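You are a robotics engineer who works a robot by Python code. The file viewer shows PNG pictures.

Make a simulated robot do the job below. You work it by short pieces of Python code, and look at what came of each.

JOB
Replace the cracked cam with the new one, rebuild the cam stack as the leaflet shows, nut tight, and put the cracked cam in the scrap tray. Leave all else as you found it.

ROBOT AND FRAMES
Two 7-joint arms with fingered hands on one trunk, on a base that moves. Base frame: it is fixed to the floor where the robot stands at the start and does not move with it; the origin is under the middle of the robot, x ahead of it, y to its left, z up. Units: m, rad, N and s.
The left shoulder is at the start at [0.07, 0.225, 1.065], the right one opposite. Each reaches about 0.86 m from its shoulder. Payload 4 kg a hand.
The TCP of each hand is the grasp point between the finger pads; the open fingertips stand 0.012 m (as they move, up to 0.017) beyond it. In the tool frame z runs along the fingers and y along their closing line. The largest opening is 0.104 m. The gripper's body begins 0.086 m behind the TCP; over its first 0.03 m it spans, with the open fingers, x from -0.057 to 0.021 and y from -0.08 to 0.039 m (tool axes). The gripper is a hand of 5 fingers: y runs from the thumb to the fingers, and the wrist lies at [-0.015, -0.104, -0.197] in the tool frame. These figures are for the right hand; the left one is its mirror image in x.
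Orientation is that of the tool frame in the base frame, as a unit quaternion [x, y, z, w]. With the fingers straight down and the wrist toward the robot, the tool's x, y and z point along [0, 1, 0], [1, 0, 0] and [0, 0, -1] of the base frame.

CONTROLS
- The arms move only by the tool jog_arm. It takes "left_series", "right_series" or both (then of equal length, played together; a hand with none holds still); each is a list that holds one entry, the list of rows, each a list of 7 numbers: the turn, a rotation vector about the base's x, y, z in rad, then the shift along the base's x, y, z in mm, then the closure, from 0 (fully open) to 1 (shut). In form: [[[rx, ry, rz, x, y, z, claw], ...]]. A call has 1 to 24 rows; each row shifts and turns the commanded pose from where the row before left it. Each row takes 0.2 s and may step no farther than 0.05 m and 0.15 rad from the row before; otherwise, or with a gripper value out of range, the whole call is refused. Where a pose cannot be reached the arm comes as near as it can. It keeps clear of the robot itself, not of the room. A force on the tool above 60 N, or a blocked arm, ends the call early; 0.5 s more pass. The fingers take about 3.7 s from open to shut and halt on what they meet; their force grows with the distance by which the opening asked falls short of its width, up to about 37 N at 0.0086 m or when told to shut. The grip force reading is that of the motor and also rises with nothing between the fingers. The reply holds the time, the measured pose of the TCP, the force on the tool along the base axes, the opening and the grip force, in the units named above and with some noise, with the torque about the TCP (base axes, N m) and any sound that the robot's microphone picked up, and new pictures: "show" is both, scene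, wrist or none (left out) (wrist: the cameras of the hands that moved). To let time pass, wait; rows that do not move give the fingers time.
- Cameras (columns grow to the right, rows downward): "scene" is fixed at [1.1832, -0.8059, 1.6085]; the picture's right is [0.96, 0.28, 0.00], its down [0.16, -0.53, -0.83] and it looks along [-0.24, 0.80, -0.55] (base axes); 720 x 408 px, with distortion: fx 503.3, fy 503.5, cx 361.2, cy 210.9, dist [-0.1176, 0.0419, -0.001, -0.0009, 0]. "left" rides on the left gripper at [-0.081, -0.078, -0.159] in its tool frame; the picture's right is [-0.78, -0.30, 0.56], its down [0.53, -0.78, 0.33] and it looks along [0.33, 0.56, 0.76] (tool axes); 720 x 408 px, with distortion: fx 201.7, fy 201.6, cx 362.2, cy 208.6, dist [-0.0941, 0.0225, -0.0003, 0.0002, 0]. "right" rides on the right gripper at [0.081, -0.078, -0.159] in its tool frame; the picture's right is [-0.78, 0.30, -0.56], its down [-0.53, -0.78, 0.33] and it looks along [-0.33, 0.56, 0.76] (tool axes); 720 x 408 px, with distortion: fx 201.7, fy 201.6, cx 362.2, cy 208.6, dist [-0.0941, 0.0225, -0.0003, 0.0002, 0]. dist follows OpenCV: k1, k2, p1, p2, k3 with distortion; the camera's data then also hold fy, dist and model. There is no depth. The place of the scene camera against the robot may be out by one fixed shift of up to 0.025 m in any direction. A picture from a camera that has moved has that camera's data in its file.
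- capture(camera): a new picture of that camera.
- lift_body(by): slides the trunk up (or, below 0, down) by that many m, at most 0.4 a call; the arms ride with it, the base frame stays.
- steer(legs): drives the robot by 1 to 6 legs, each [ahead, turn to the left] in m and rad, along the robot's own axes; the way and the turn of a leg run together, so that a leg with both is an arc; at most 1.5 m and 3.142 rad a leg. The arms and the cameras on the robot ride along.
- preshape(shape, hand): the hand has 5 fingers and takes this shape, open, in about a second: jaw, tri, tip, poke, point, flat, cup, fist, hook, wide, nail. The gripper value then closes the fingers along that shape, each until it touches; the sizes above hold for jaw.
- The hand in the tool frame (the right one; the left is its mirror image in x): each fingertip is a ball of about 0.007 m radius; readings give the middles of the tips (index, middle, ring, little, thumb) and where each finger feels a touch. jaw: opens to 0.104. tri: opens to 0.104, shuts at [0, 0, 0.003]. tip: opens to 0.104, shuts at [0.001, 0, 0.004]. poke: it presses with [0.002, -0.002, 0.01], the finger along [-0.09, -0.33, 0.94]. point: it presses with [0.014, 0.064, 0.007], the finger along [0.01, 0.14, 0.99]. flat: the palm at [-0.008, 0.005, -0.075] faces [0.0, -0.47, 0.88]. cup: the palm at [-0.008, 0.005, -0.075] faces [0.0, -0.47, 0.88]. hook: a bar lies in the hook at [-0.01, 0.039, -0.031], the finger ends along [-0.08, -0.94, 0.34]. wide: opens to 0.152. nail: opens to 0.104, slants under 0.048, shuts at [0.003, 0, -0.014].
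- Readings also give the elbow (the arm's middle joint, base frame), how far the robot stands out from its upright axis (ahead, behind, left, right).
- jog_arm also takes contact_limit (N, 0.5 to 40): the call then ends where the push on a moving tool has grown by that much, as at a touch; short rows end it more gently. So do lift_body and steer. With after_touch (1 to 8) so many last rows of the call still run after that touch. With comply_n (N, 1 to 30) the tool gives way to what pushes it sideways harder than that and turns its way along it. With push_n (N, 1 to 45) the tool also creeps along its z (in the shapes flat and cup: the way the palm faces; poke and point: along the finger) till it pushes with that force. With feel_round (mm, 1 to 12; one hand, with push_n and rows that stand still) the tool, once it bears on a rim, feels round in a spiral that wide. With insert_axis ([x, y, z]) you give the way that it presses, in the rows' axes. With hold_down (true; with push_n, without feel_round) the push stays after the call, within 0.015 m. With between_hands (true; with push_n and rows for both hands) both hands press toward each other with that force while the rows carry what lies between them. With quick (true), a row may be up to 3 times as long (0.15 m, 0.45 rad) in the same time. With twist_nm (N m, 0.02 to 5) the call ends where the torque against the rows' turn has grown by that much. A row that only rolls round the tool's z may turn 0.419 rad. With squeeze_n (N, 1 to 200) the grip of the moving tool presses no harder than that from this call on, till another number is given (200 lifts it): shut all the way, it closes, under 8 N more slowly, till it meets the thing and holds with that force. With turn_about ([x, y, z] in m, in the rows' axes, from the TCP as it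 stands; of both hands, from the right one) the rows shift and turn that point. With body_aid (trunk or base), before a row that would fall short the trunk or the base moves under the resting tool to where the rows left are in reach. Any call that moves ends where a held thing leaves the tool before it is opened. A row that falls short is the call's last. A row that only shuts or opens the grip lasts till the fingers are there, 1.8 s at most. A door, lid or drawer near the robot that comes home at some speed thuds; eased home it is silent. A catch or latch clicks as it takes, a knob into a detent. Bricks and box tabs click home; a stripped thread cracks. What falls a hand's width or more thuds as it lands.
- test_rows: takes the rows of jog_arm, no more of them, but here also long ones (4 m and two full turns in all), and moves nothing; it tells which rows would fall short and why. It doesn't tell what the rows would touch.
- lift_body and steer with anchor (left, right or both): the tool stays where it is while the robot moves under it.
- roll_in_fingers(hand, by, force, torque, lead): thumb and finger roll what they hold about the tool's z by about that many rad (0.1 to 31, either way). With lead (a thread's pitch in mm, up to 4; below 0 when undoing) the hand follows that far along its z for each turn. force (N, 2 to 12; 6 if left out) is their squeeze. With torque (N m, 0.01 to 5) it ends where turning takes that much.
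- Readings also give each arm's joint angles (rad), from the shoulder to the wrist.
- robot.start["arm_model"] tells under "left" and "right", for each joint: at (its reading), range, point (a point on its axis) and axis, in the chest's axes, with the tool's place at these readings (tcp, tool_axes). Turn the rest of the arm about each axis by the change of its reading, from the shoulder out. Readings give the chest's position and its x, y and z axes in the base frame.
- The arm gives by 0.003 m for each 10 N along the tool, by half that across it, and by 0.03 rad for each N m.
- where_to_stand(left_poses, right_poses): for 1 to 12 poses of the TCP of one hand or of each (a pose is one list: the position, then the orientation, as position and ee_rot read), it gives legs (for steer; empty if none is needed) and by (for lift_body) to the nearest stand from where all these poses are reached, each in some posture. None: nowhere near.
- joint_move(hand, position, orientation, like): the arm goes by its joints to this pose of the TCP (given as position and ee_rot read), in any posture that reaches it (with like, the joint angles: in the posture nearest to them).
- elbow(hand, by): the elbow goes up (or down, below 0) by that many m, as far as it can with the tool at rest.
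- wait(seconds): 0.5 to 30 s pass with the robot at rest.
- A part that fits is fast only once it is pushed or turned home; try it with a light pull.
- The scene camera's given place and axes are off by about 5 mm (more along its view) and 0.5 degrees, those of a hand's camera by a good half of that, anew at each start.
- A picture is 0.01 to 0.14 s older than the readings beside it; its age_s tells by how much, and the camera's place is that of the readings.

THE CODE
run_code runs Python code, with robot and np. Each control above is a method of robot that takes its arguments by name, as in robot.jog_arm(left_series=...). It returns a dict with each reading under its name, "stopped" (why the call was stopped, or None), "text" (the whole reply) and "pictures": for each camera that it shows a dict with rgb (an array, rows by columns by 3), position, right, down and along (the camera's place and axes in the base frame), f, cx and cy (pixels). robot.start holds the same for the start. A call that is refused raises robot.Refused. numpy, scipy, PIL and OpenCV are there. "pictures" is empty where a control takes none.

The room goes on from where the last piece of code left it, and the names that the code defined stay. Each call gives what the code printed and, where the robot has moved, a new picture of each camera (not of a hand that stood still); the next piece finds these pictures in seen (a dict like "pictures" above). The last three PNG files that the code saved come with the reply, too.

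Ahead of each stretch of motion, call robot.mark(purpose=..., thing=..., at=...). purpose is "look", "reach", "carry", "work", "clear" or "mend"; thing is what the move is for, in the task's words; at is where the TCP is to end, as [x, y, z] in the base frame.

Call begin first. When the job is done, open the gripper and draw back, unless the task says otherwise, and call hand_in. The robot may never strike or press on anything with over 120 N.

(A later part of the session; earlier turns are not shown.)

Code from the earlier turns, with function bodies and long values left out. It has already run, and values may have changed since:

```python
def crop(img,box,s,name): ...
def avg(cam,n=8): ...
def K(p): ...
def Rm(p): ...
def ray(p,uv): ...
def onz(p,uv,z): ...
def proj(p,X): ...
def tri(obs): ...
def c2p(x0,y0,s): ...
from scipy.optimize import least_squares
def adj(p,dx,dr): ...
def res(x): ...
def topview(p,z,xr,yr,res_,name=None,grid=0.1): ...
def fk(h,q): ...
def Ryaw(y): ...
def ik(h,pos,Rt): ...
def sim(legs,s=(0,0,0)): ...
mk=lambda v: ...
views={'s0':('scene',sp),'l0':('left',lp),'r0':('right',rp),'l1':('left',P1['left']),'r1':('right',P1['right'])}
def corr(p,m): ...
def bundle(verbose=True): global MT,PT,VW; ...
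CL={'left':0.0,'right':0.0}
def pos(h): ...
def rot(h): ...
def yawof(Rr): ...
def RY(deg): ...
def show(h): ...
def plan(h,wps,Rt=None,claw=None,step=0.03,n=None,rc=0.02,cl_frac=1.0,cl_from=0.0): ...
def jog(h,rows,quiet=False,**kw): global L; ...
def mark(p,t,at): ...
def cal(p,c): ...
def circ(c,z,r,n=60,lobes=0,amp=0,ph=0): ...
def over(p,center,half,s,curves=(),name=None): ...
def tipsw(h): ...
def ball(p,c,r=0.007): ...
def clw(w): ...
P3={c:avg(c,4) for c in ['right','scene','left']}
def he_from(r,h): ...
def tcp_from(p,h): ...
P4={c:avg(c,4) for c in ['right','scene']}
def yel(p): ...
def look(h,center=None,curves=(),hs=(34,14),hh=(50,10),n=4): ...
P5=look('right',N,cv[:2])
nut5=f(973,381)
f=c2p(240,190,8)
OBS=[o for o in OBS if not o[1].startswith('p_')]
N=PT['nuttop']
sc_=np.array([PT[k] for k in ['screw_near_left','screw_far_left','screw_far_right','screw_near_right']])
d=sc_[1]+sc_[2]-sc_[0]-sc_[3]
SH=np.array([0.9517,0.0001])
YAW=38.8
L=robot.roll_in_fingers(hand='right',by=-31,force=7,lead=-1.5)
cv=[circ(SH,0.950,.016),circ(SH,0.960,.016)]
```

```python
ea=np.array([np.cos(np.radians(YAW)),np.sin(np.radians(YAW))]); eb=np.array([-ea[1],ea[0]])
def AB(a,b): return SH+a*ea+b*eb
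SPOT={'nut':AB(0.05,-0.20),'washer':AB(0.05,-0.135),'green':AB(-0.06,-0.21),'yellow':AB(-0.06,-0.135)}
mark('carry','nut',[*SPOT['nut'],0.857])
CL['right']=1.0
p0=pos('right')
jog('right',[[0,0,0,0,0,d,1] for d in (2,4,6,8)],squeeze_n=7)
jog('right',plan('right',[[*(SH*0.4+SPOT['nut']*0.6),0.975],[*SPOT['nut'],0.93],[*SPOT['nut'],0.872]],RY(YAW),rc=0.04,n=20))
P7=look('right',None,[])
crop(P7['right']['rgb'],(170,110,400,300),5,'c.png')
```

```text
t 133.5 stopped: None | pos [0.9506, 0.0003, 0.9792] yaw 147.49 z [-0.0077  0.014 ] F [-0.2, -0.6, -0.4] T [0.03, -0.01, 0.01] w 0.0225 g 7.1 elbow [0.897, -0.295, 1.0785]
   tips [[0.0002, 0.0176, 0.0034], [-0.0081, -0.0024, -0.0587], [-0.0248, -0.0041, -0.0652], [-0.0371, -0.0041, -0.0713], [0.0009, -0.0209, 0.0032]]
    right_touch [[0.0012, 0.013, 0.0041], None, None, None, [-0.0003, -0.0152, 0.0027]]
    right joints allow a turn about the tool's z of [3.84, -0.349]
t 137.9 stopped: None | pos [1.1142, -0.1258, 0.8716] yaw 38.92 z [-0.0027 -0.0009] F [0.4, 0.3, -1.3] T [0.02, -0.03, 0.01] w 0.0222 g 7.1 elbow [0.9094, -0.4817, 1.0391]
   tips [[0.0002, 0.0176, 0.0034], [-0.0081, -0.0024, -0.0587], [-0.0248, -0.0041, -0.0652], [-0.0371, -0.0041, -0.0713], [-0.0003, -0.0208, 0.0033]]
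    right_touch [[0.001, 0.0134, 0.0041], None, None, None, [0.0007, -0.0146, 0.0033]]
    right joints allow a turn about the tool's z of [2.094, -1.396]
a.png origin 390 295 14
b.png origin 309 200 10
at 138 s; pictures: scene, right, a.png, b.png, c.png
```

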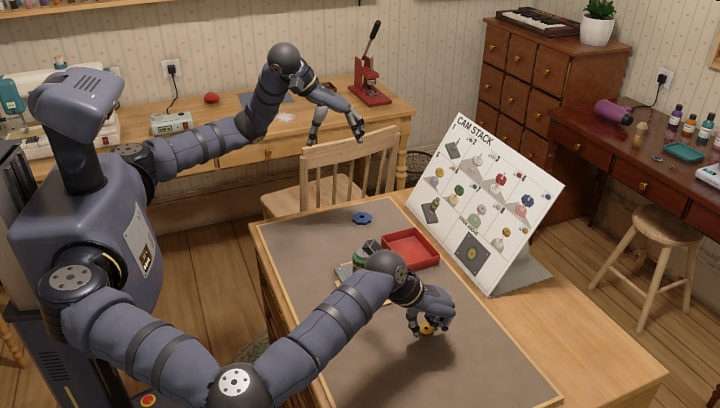

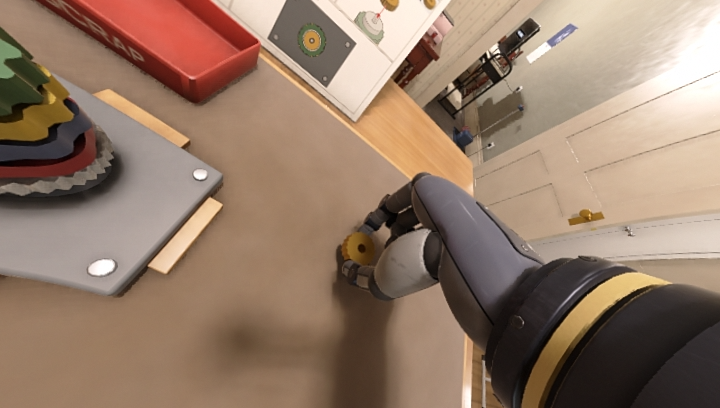

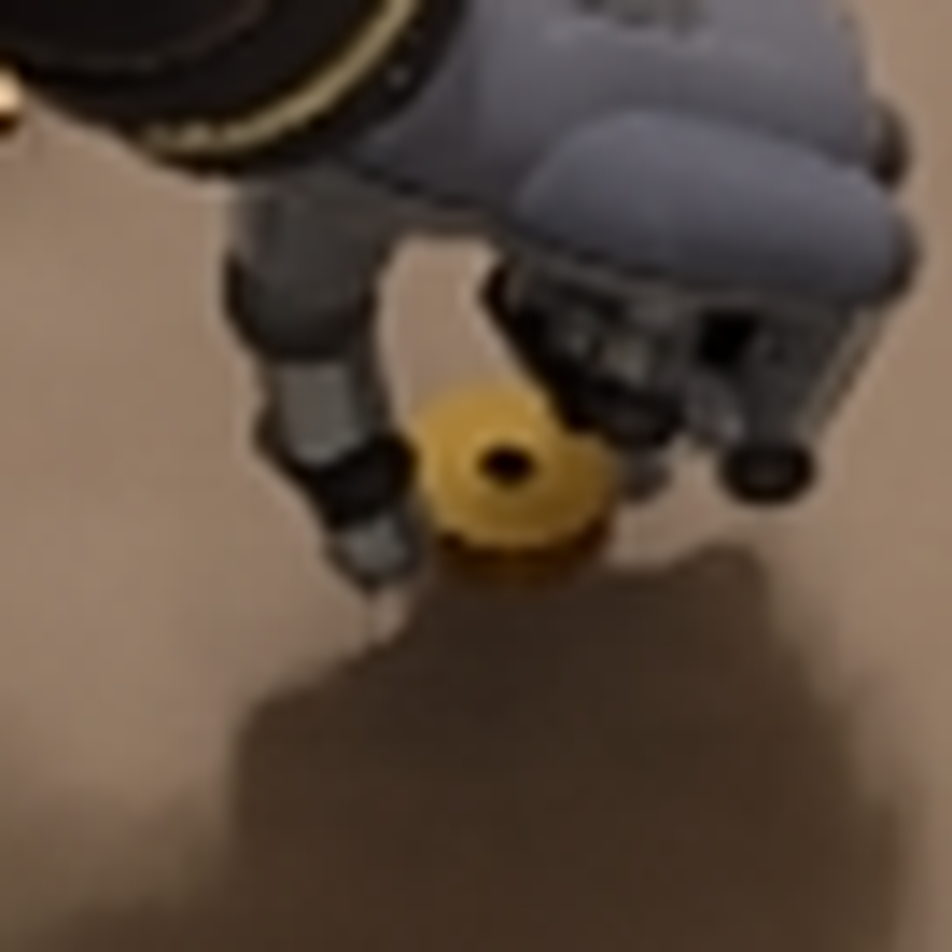

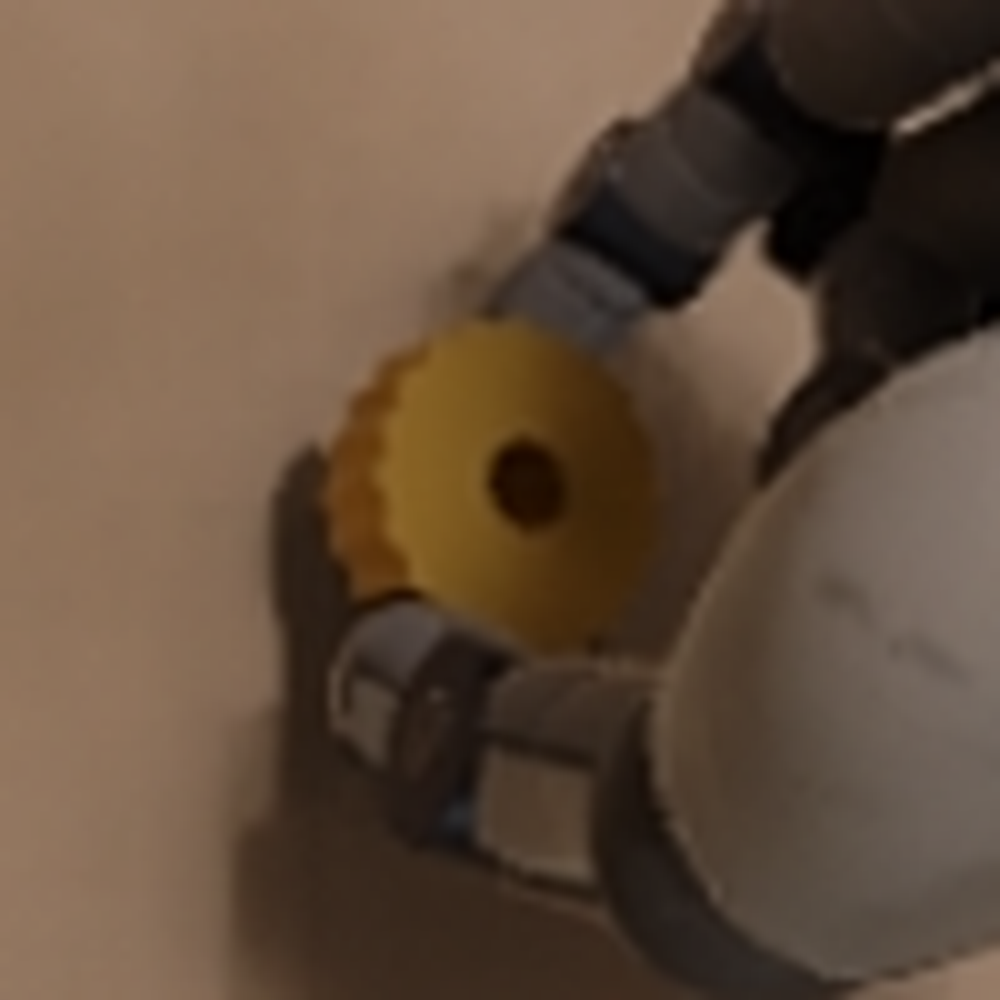

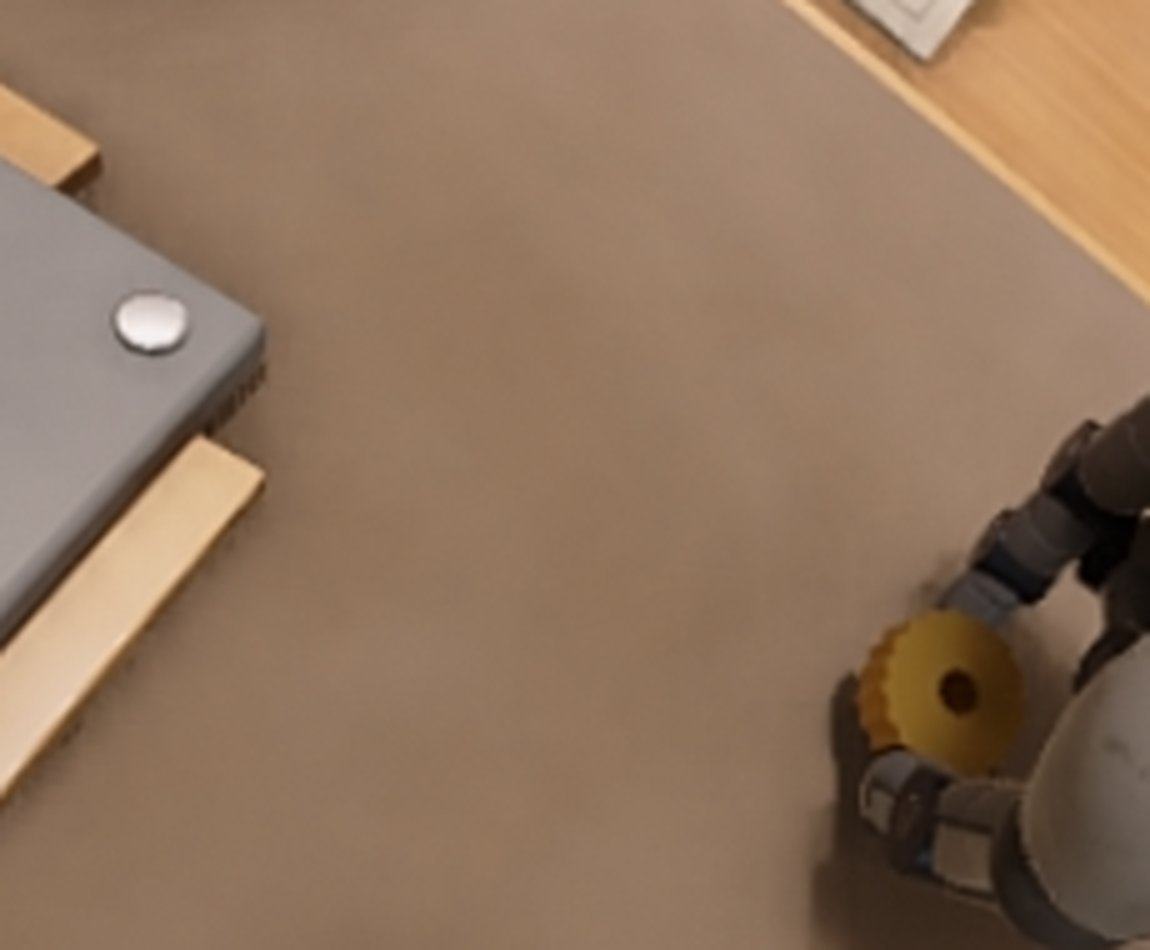

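```python
jog('right',[[0,0,0,0,0,-d,1] for d in [4,4,3]+[1.5]*10],contact_limit=2.0)
P8=look('right',None,[])
PL=avg('left',4); over(cal(PL,'left'),N-[0,0,.03],35,14,[],'c.png');
```

```text
t 140.3 stopped: stopped in row 10 (right hand): the force on the tool changed by as much as was asked; the commanded pose now lies on the row's line, as far along as the tool got | pos [1.1147, -0.1249, 0.8557] yaw 38.97 z [-0.0018  0.0009] F [0.4, -0.8, 0.3] T [0.0, -0.01, -0.01] w 0.0222 g 6.9 elbow [0.9091, -0.4842, 1.0314]
   tips [[0.0002, 0.0176, 0.0034], [-0.0081, -0.0024, -0.0587], [-0.0248, -0.0041, -0.0652], [-0.0371, -0.0041, -0.0713], [0.0012, -0.0211, 0.0029]]
    right_touch [[0.0009, 0.0142, 0.0054], None, None, None, [0.0002, -0.0157, 0.0025]]
    right joints allow a turn about the tool's z of [2.094, -1.396]
    stopped in row 10 (right hand) the force on the tool changed by as much as was asked; the commanded pose now lies on the row's line, as far along as the tool got
a.png origin 390 300 14
b.png origin 310 198 10
c.png origin 515 136 14
at 140 s; pictures: scene, right, a.png, b.png, c.png
```

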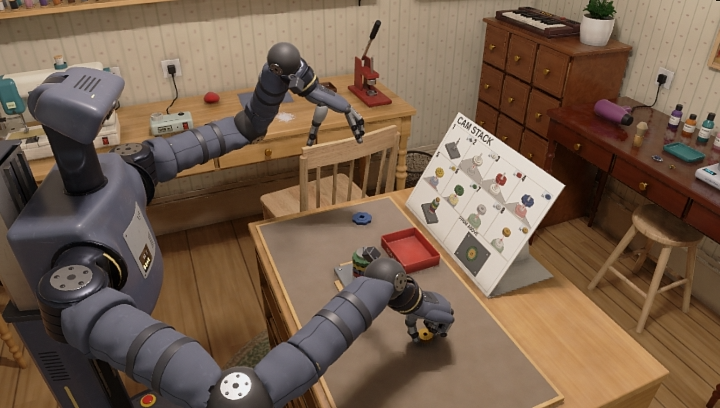

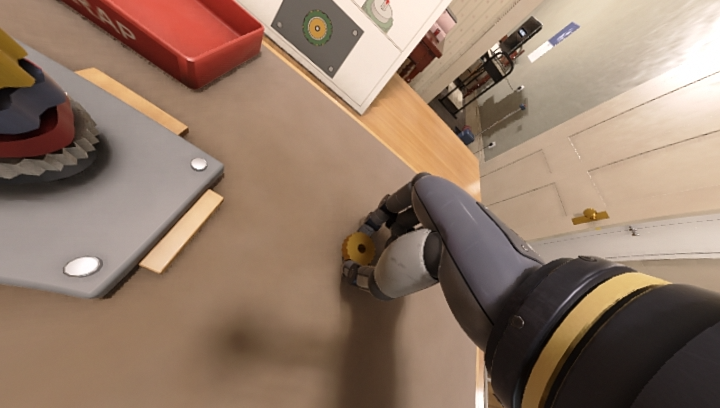

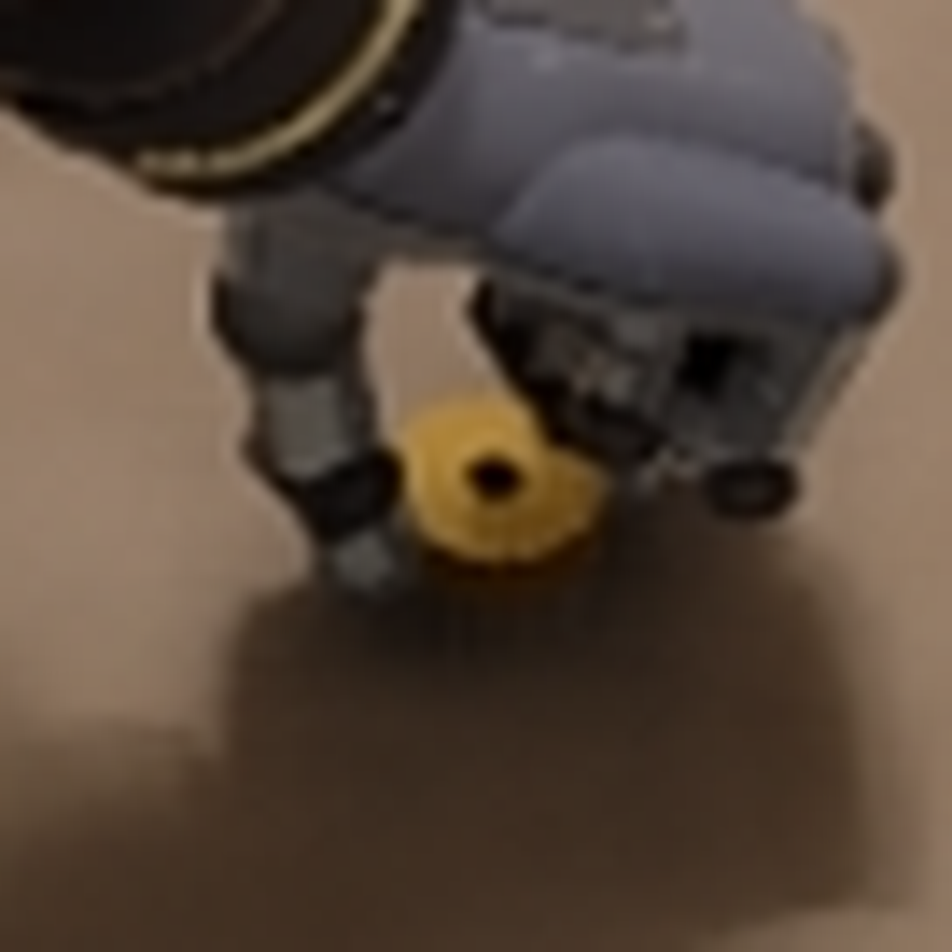

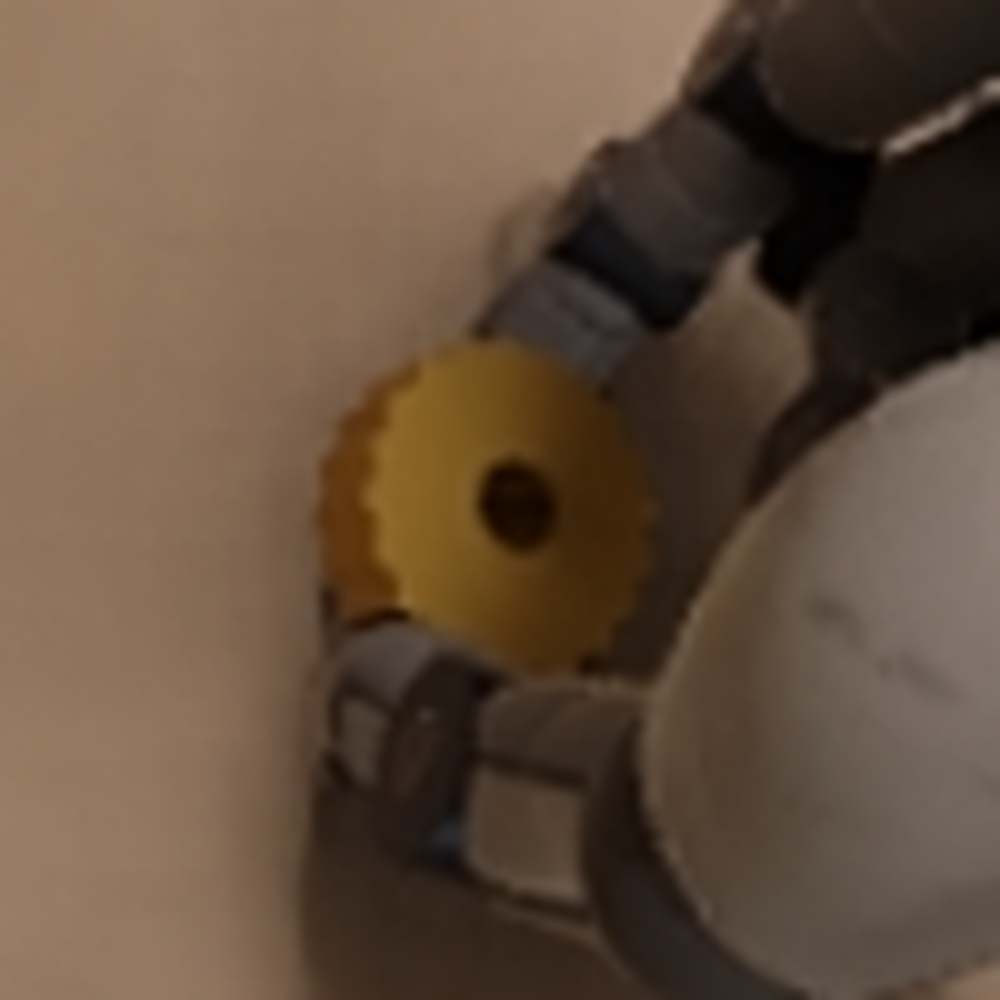

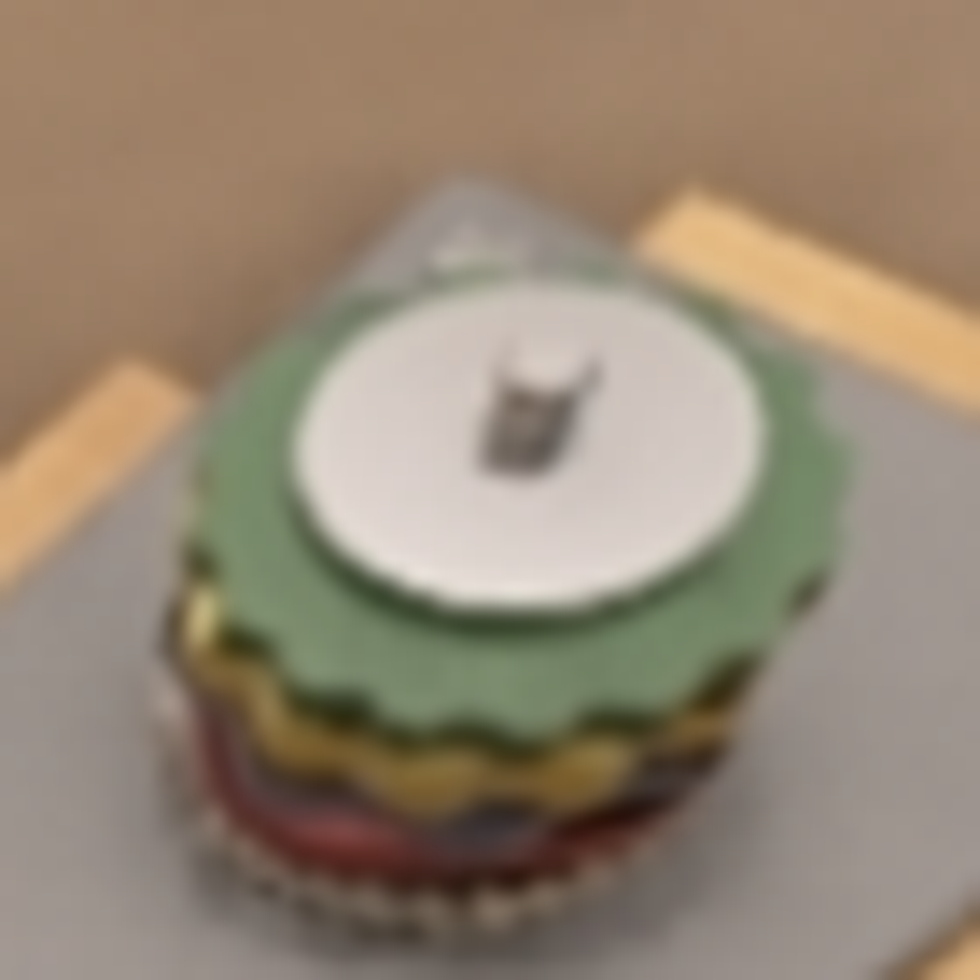

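```python
def zaxis(p,uv):
    o=least_squares(lambda z:proj(p,[*SH,z[0]])[0]-uv,[0.93]); return o.x[0].round(4),o.fun.round(2)
print('washer top',zaxis(VW['l1'],c2p(515,136,14)(530,445)),'stud',zaxis(VW['l1'],c2p(515,136,14)(548,355)))
DROP={'nut':(pos('right')+tcp_from(P8['right'],'right')[0])/2}; print(DROP)
mark('clear','nut',[*SPOT['nut'],0.90])
jog('right',[[0,0,0,0,0,0,clw(0.041)]])
P9={c:avg(c,3) for c in ['right','scene']}
mark('reach','washer',[*SH,0.9365])
jog('right',plan('right',[[*pos('right')[:2],0.90],[*AB(0.02,-0.10),0.975],[*SH,0.975],[*SH,0.958]],RY(YAW),clw(0.047),rc=0.03))
cv=[circ(SH,0.936,.017),circ(SH,0.928,.017),circ(SH,0.925,.026)]
P10=look('right',[*SH,0.935],cv)
```

```text
washer top (np.float64(0.936), array([-0.54, -0.2 ])) stud (np.float64(0.9524), array([0.37, 0.13]))
{'nut': array([ 1.11504048, -0.12477468,  0.85509546])}
t 141.8 stopped: None | pos [1.1153, -0.1249, 0.8547] yaw 38.97 z [-0.0018  0.0009] F [0.0, 0.3, 0.8] T [0.02, -0.02, 0.03] w 0.0419 g 0.0 elbow [0.9119, -0.4813, 1.0294]
   tips [[-0.0003, 0.0286, 0.0039], [-0.0086, -0.0047, -0.0486], [-0.0245, -0.0071, -0.0569], [-0.0373, -0.0078, -0.0637], [0.0008, -0.029, 0.0038]]
    left_mean force [-0.09, 0.16, 0.04]
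    right_mean force [0.2, 0.26, 0.38]
    right_touch [[0.003, 0.0306, 0.0118], None, None, None, None]
    right joints allow a turn about the tool's z of [2.094, -1.396]
t 145.1 stopped: None | pos [0.9514, 0.0014, 0.9567] yaw 38.97 z [-0.0018  0.0009] F [-0.4, -0.4, 0.7] T [0.02, 0.01, -0.05] w 0.0459 g 0.0 elbow [0.9189, -0.3767, 1.0885]
   tips [[0.0, 0.0297, 0.0037], [-0.0085, -0.0033, -0.0465], [-0.025, -0.0066, -0.0548], [-0.0361, -0.0078, -0.0606], [-0.0003, -0.0311, 0.0034]]
    right joints allow a turn about the tool's z of [2.094, -2.269]
a.png origin 329 218 14
b.png origin 297 202 10
at 145 s; pictures: scene, right, a.png, b.png
```

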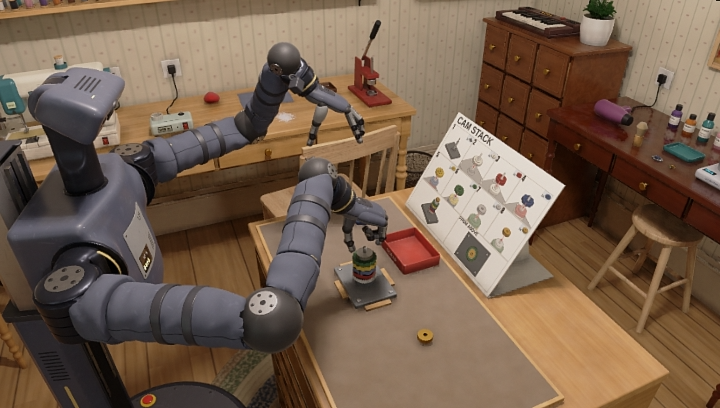

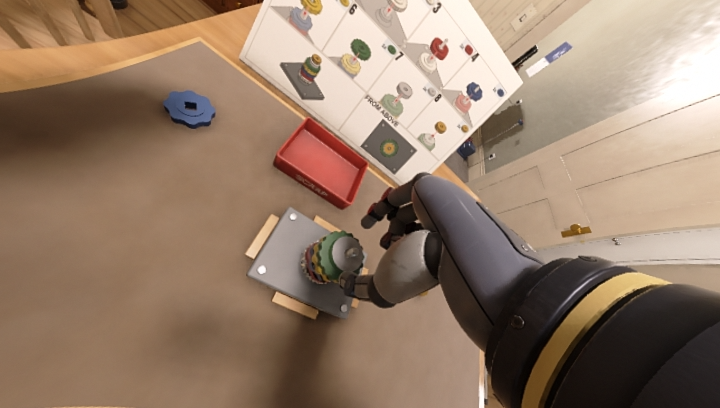

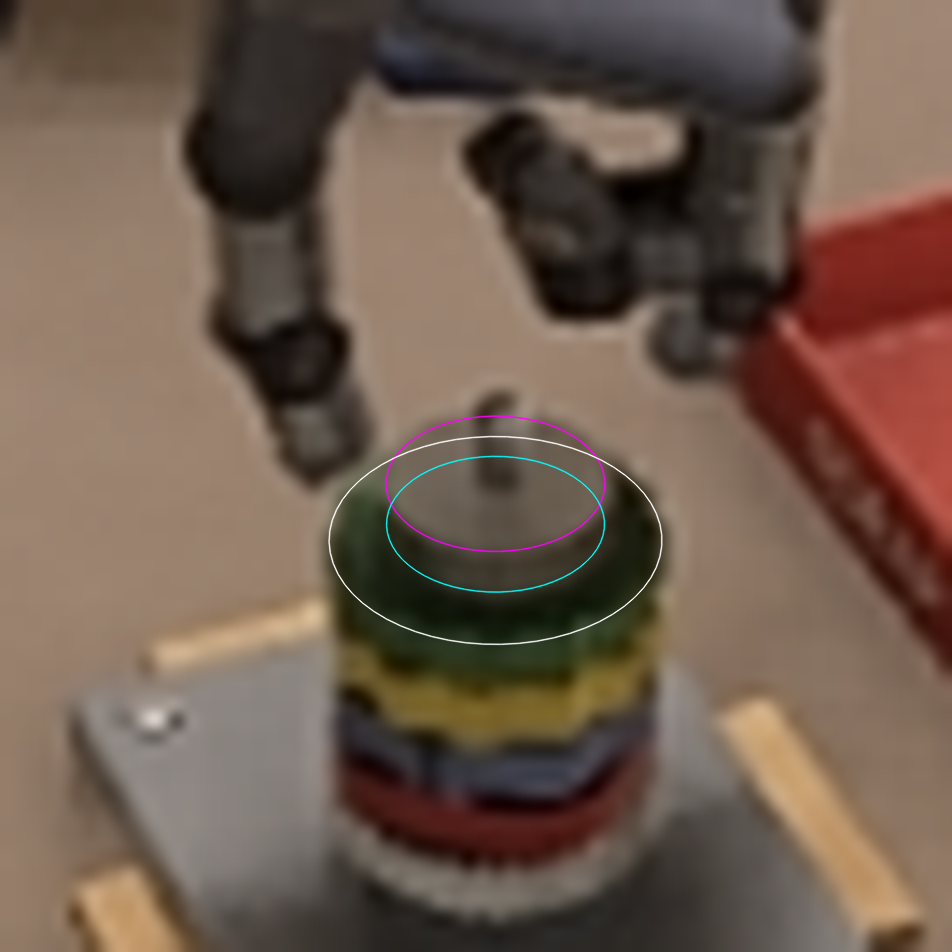

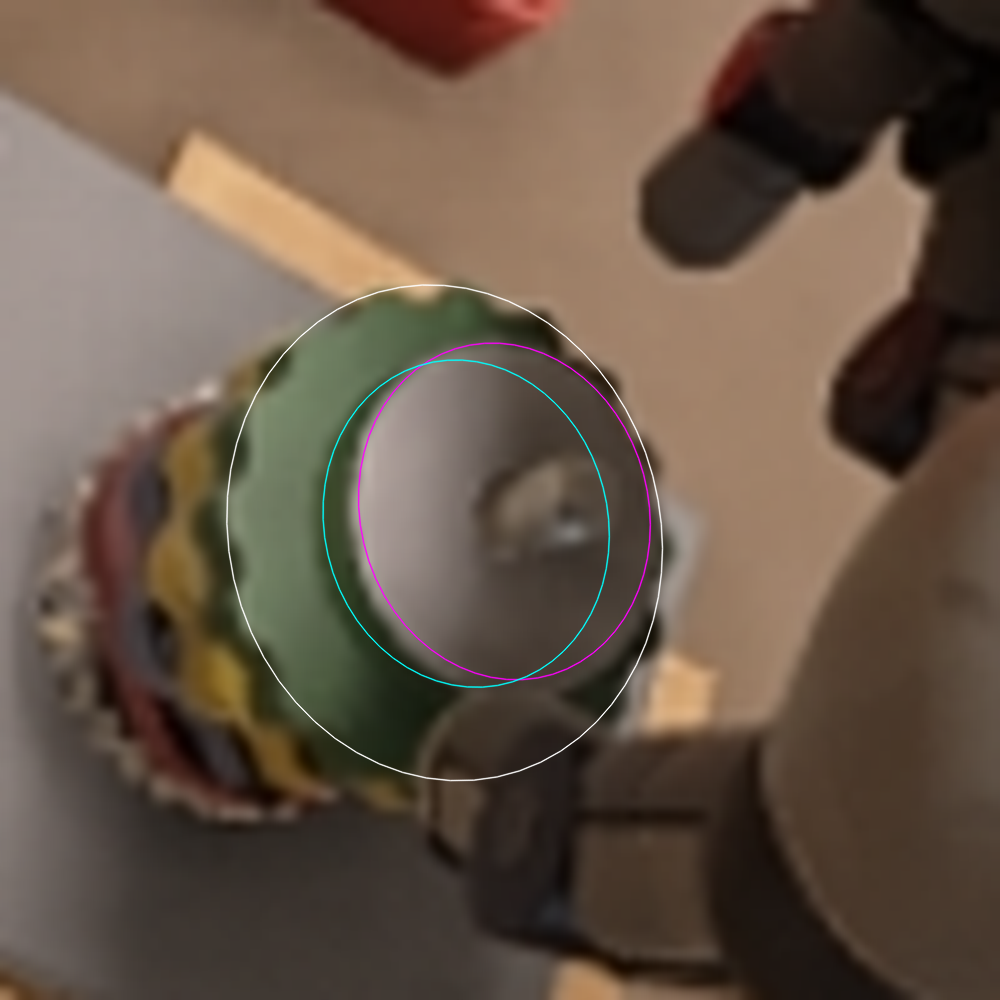

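```python
def est(h,P):
    t,Rt=tcp_from(P[h],h); return (t+np.array(P['L'][h+'_position']))/2
print(est('right',P10))
d=np.array([0.2,-0.8,-19.8])
w=np.array([.15,.3,.3,.17,.08])
jog('right',[[0,0,0,*(d*k),clw(0.043)] for k in w])
jog('right',[[0,0,0,0,0,0,1]],squeeze_n=6)
P11=look('right',[*SH,0.935],cv)
```

```text
[9.52374333e-01 6.01478652e-04 9.56786216e-01]
t 146.3 stopped: None | pos [0.9525, 0.0004, 0.9364] yaw 38.97 z [-0.0018  0.0009] F [-0.1, 1.1, 0.3] T [-0.01, -0.01, 0.0] w 0.0432 g 0.0 elbow [0.9176, -0.3782, 1.0763]
   tips [[0.0001, 0.0279, 0.0045], [-0.0085, -0.0033, -0.0465], [-0.025, -0.0066, -0.0548], [-0.0363, -0.0082, -0.0612], [0.0, -0.0304, 0.0027]]
    right joints allow a turn about the tool's z of [2.094, -2.269]
t 148.0 stopped: None | pos [0.9527, 0.0001, 0.9367] yaw 38.97 z [0. 0.] F [3.1, 1.2, 0.6] T [0.06, -0.02, 0.01] w 0.0303 g 5.9 elbow [0.9176, -0.3782, 1.0763]
   tips [[0.0, 0.0219, 0.005], [-0.009, -0.0045, -0.0529], [-0.0254, -0.0076, -0.0606], [-0.0355, -0.0085, -0.0661], [0.0003, -0.025, 0.0031]]
    left_mean force [-0.04, 0.02, 0.03]
    right_mean force [0.82, 0.65, 0.28]
    right_touch [[0.0019, 0.0229, 0.0108], None, None, None, [0.002, -0.0246, 0.0092]]
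    right joints allow a turn about the tool's z of [2.094, -2.269]
a.png origin 329 218 14
b.png origin 306 199 10
at 148 s; pictures: scene, right, a.png, b.png
```

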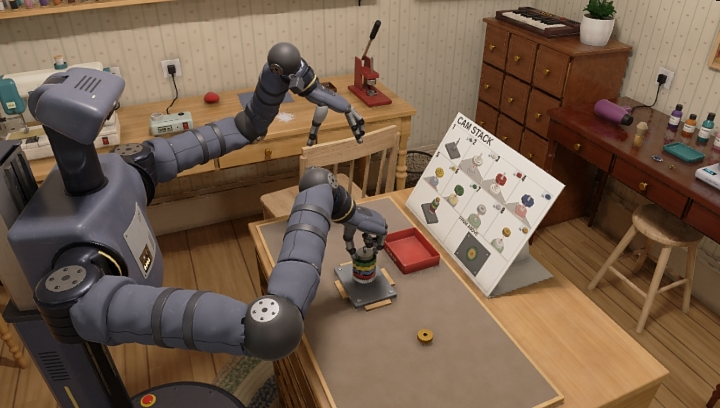

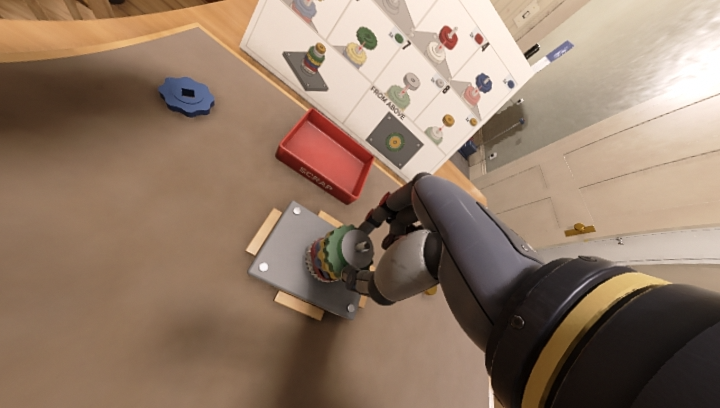

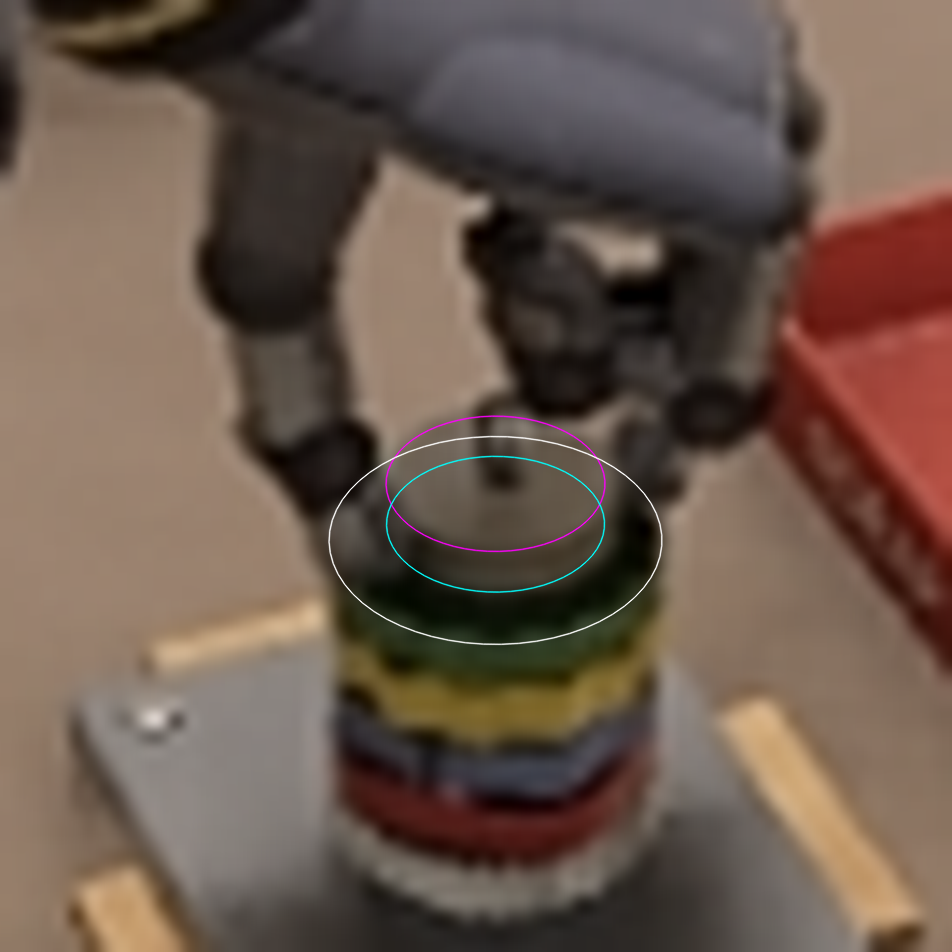

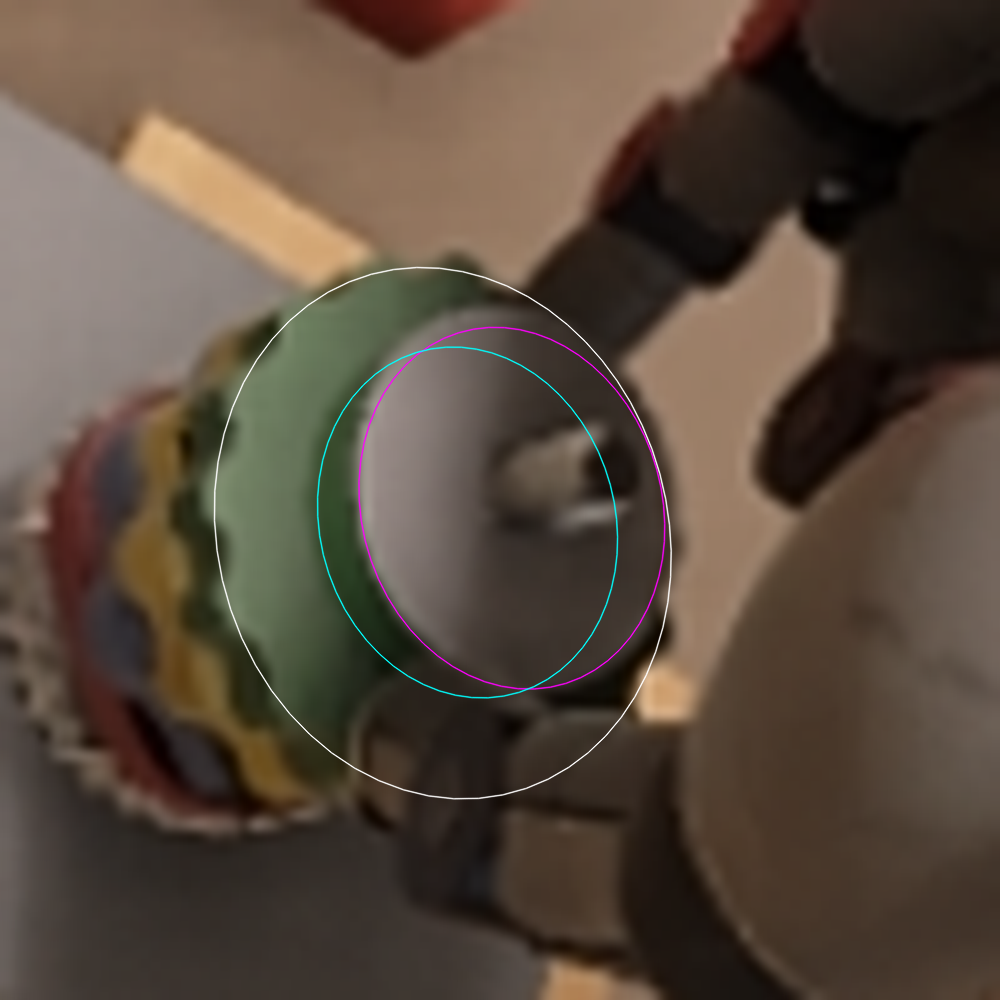

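```python
GRIP={'washer':est('right',P11)}
mark('carry','washer',[*DROP['nut'][:2],0.864])
jog('right',[[0,0,0,0,0,d,1] for d in (1,2,3,4,5,5,5,5,5,3)],contact_limit=6)
P12=look('right',[*SH,0.955],cv)
```

```text
t 150.5 stopped: None | pos [0.9515, 0.0008, 0.9769] yaw 38.97 z [-0.0018  0.0009] F [0.4, 0.3, -0.8] T [-0.02, 0.03, 0.01] w 0.0291 g 5.6 elbow [0.9129, -0.3746, 1.0936]
   tips [[-0.0004, 0.0201, 0.0042], [-0.0091, -0.0033, -0.0564], [-0.0256, -0.005, -0.0626], [-0.0365, -0.006, -0.0695], [0.0003, -0.025, 0.0031]]
    right_touch [[0.0025, 0.0154, 0.0043], None, None, None, [0.0015, -0.0204, 0.0027]]
    right joints allow a turn about the tool's z of [1.92, -2.269]
a.png origin 329 210 14
b.png origin 297 202 10
at 151 s; pictures: scene, right, a.png, b.png
```

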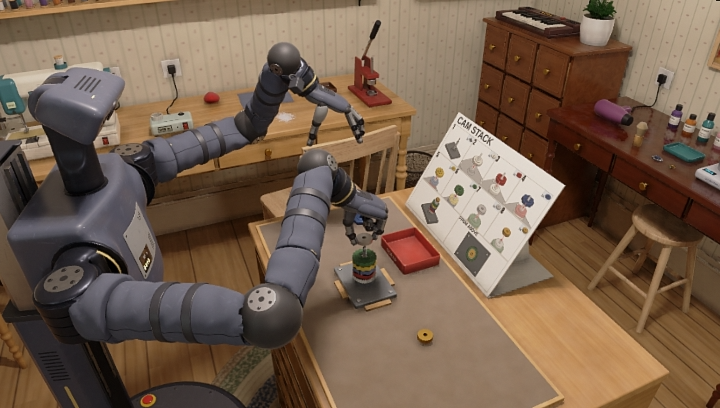

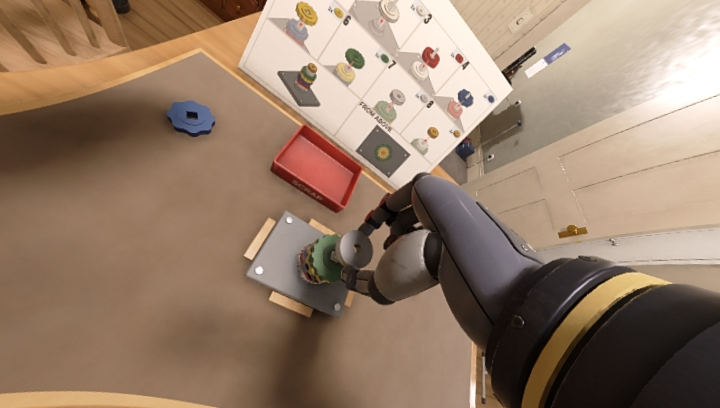

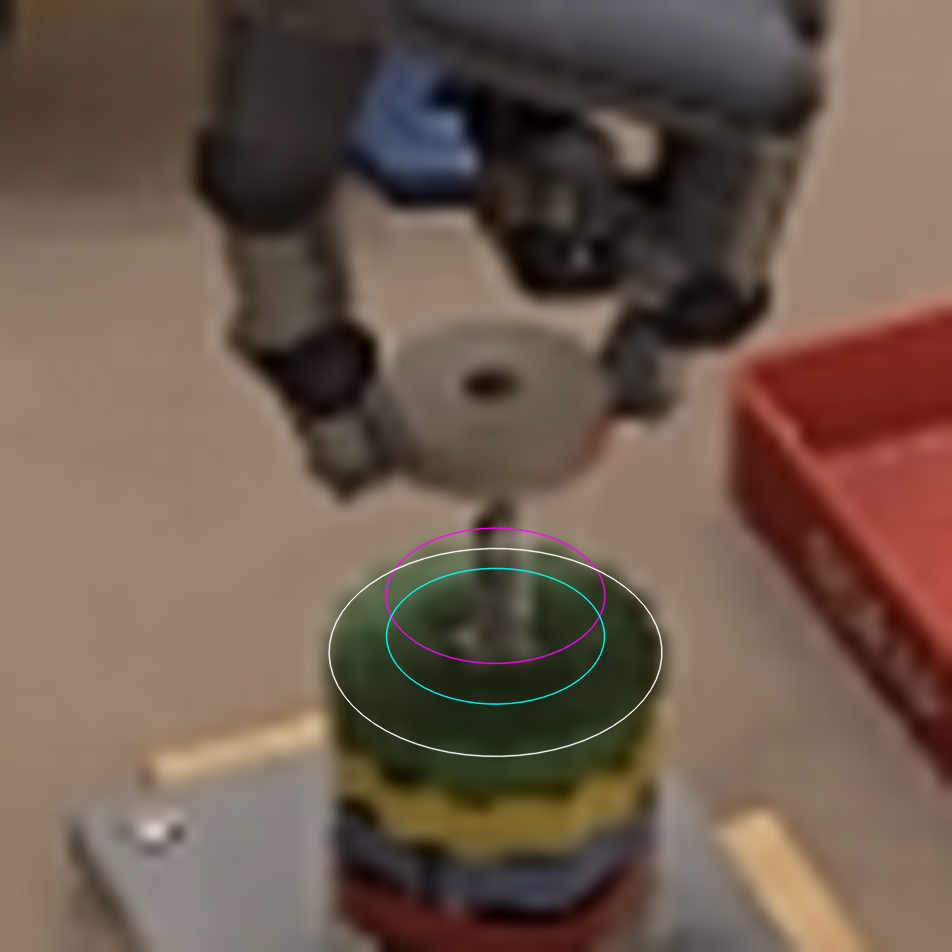

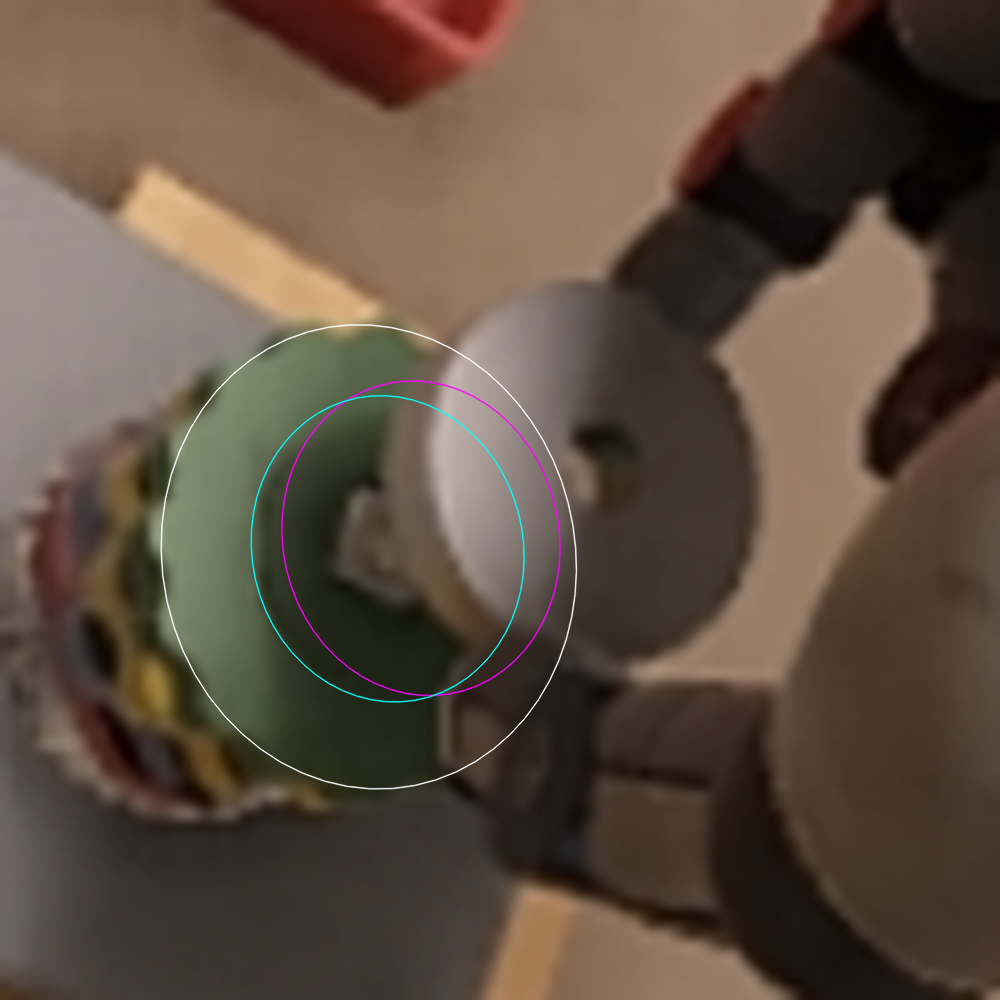

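```python
def darkc(p,uv,r=3):
    g=p['avg'].sum(-1); x,y=np.round(uv).astype(int)
    for _ in range(3):
        w=g[y-r:y+r+1,x-r:x+r+1]; w=np.clip((w.min()+np.median(w))/2+0.25*(np.median(w)-w.min())-w,0,None); Y,X=np.mgrid[y-r:y+r+1,x-r:x+r+1]
        c=np.array([(w*X).sum(),(w*Y).sum()])/w.sum(); x,y=np.round(c).astype(int)
    return c
for P in (P8,P9,P12):
    u=darkc(P['scene'],[425,334]); print(u,onz(VW['s0'],u,0.855))
T=DROP['nut'][:2]+ea*0.001-eb*0.001
jog('right',plan('right',[[*AB(0.035,-0.14),0.975],[*T,0.93],[*T,0.876]],RY(YAW),rc=0.04))
jog('right',[[0,0,0,0,0,-d,1] for d in [3,3,2]+[1.2]*6],contact_limit=2.0)
P13=look('right',None,[])
```

```text
[424.95382012 333.82132495] [ 1.11490717 -0.12293323  0.855     ]
[424.72983118 334.21574232] [ 1.11466889 -0.12410211  0.855     ]
[424.68037221 334.04299214] [ 1.11448716 -0.12367002  0.855     ]
t 153.6 stopped: None | pos [1.1165, -0.125, 0.8741] yaw 38.46 z [0.0062 0.0037] F [0.2, -1.5, -0.2] T [-0.01, 0.0, 0.01] w 0.0306 g 5.3 elbow [0.9094, -0.48, 1.0334]
   tips [[-0.0004, 0.0201, 0.0042], [-0.0092, -0.001, -0.0581], [-0.0251, -0.0043, -0.065], [-0.0368, -0.0048, -0.0705], [0.0003, -0.025, 0.0031]]
    right_touch [[0.0018, 0.0171, 0.0034], None, None, None, [0.002, -0.02, 0.003]]
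    right joints allow a turn about the tool's z of [2.094, -1.396]
t 155.6 stopped: stopped in row 8 (right hand): the force on the tool changed by as much as was asked; the commanded pose now lies on the row's line, as far along as the tool got | pos [1.1172, -0.1262, 0.8644] yaw 38.46 z [0.0062 0.0037] F [0.0, -0.3, 0.1] T [0.03, -0.03, -0.01] w 0.0299 g 6.0 elbow [0.915, -0.4797, 1.029]
   tips [[-0.0004, 0.0201, 0.0042], [-0.0085, -0.0017, -0.0585], [-0.0251, -0.0043, -0.065], [-0.0368, -0.0048, -0.0705], [0.0003, -0.025, 0.0031]]
    right_touch [[0.0007, 0.0157, 0.0037], None, None, None, [0.0022, -0.0189, 0.0029]]
    right joints allow a turn about the tool's z of [2.094, -1.396]
    stopped in row 8 (right hand) the force on the tool changed by as much as was asked; the commanded pose now lies on the row's line, as far along as the tool got
a.png origin 392 297 14
b.png origin 310 199 10
at 156 s; pictures: scene, right, a.png, b.png
```

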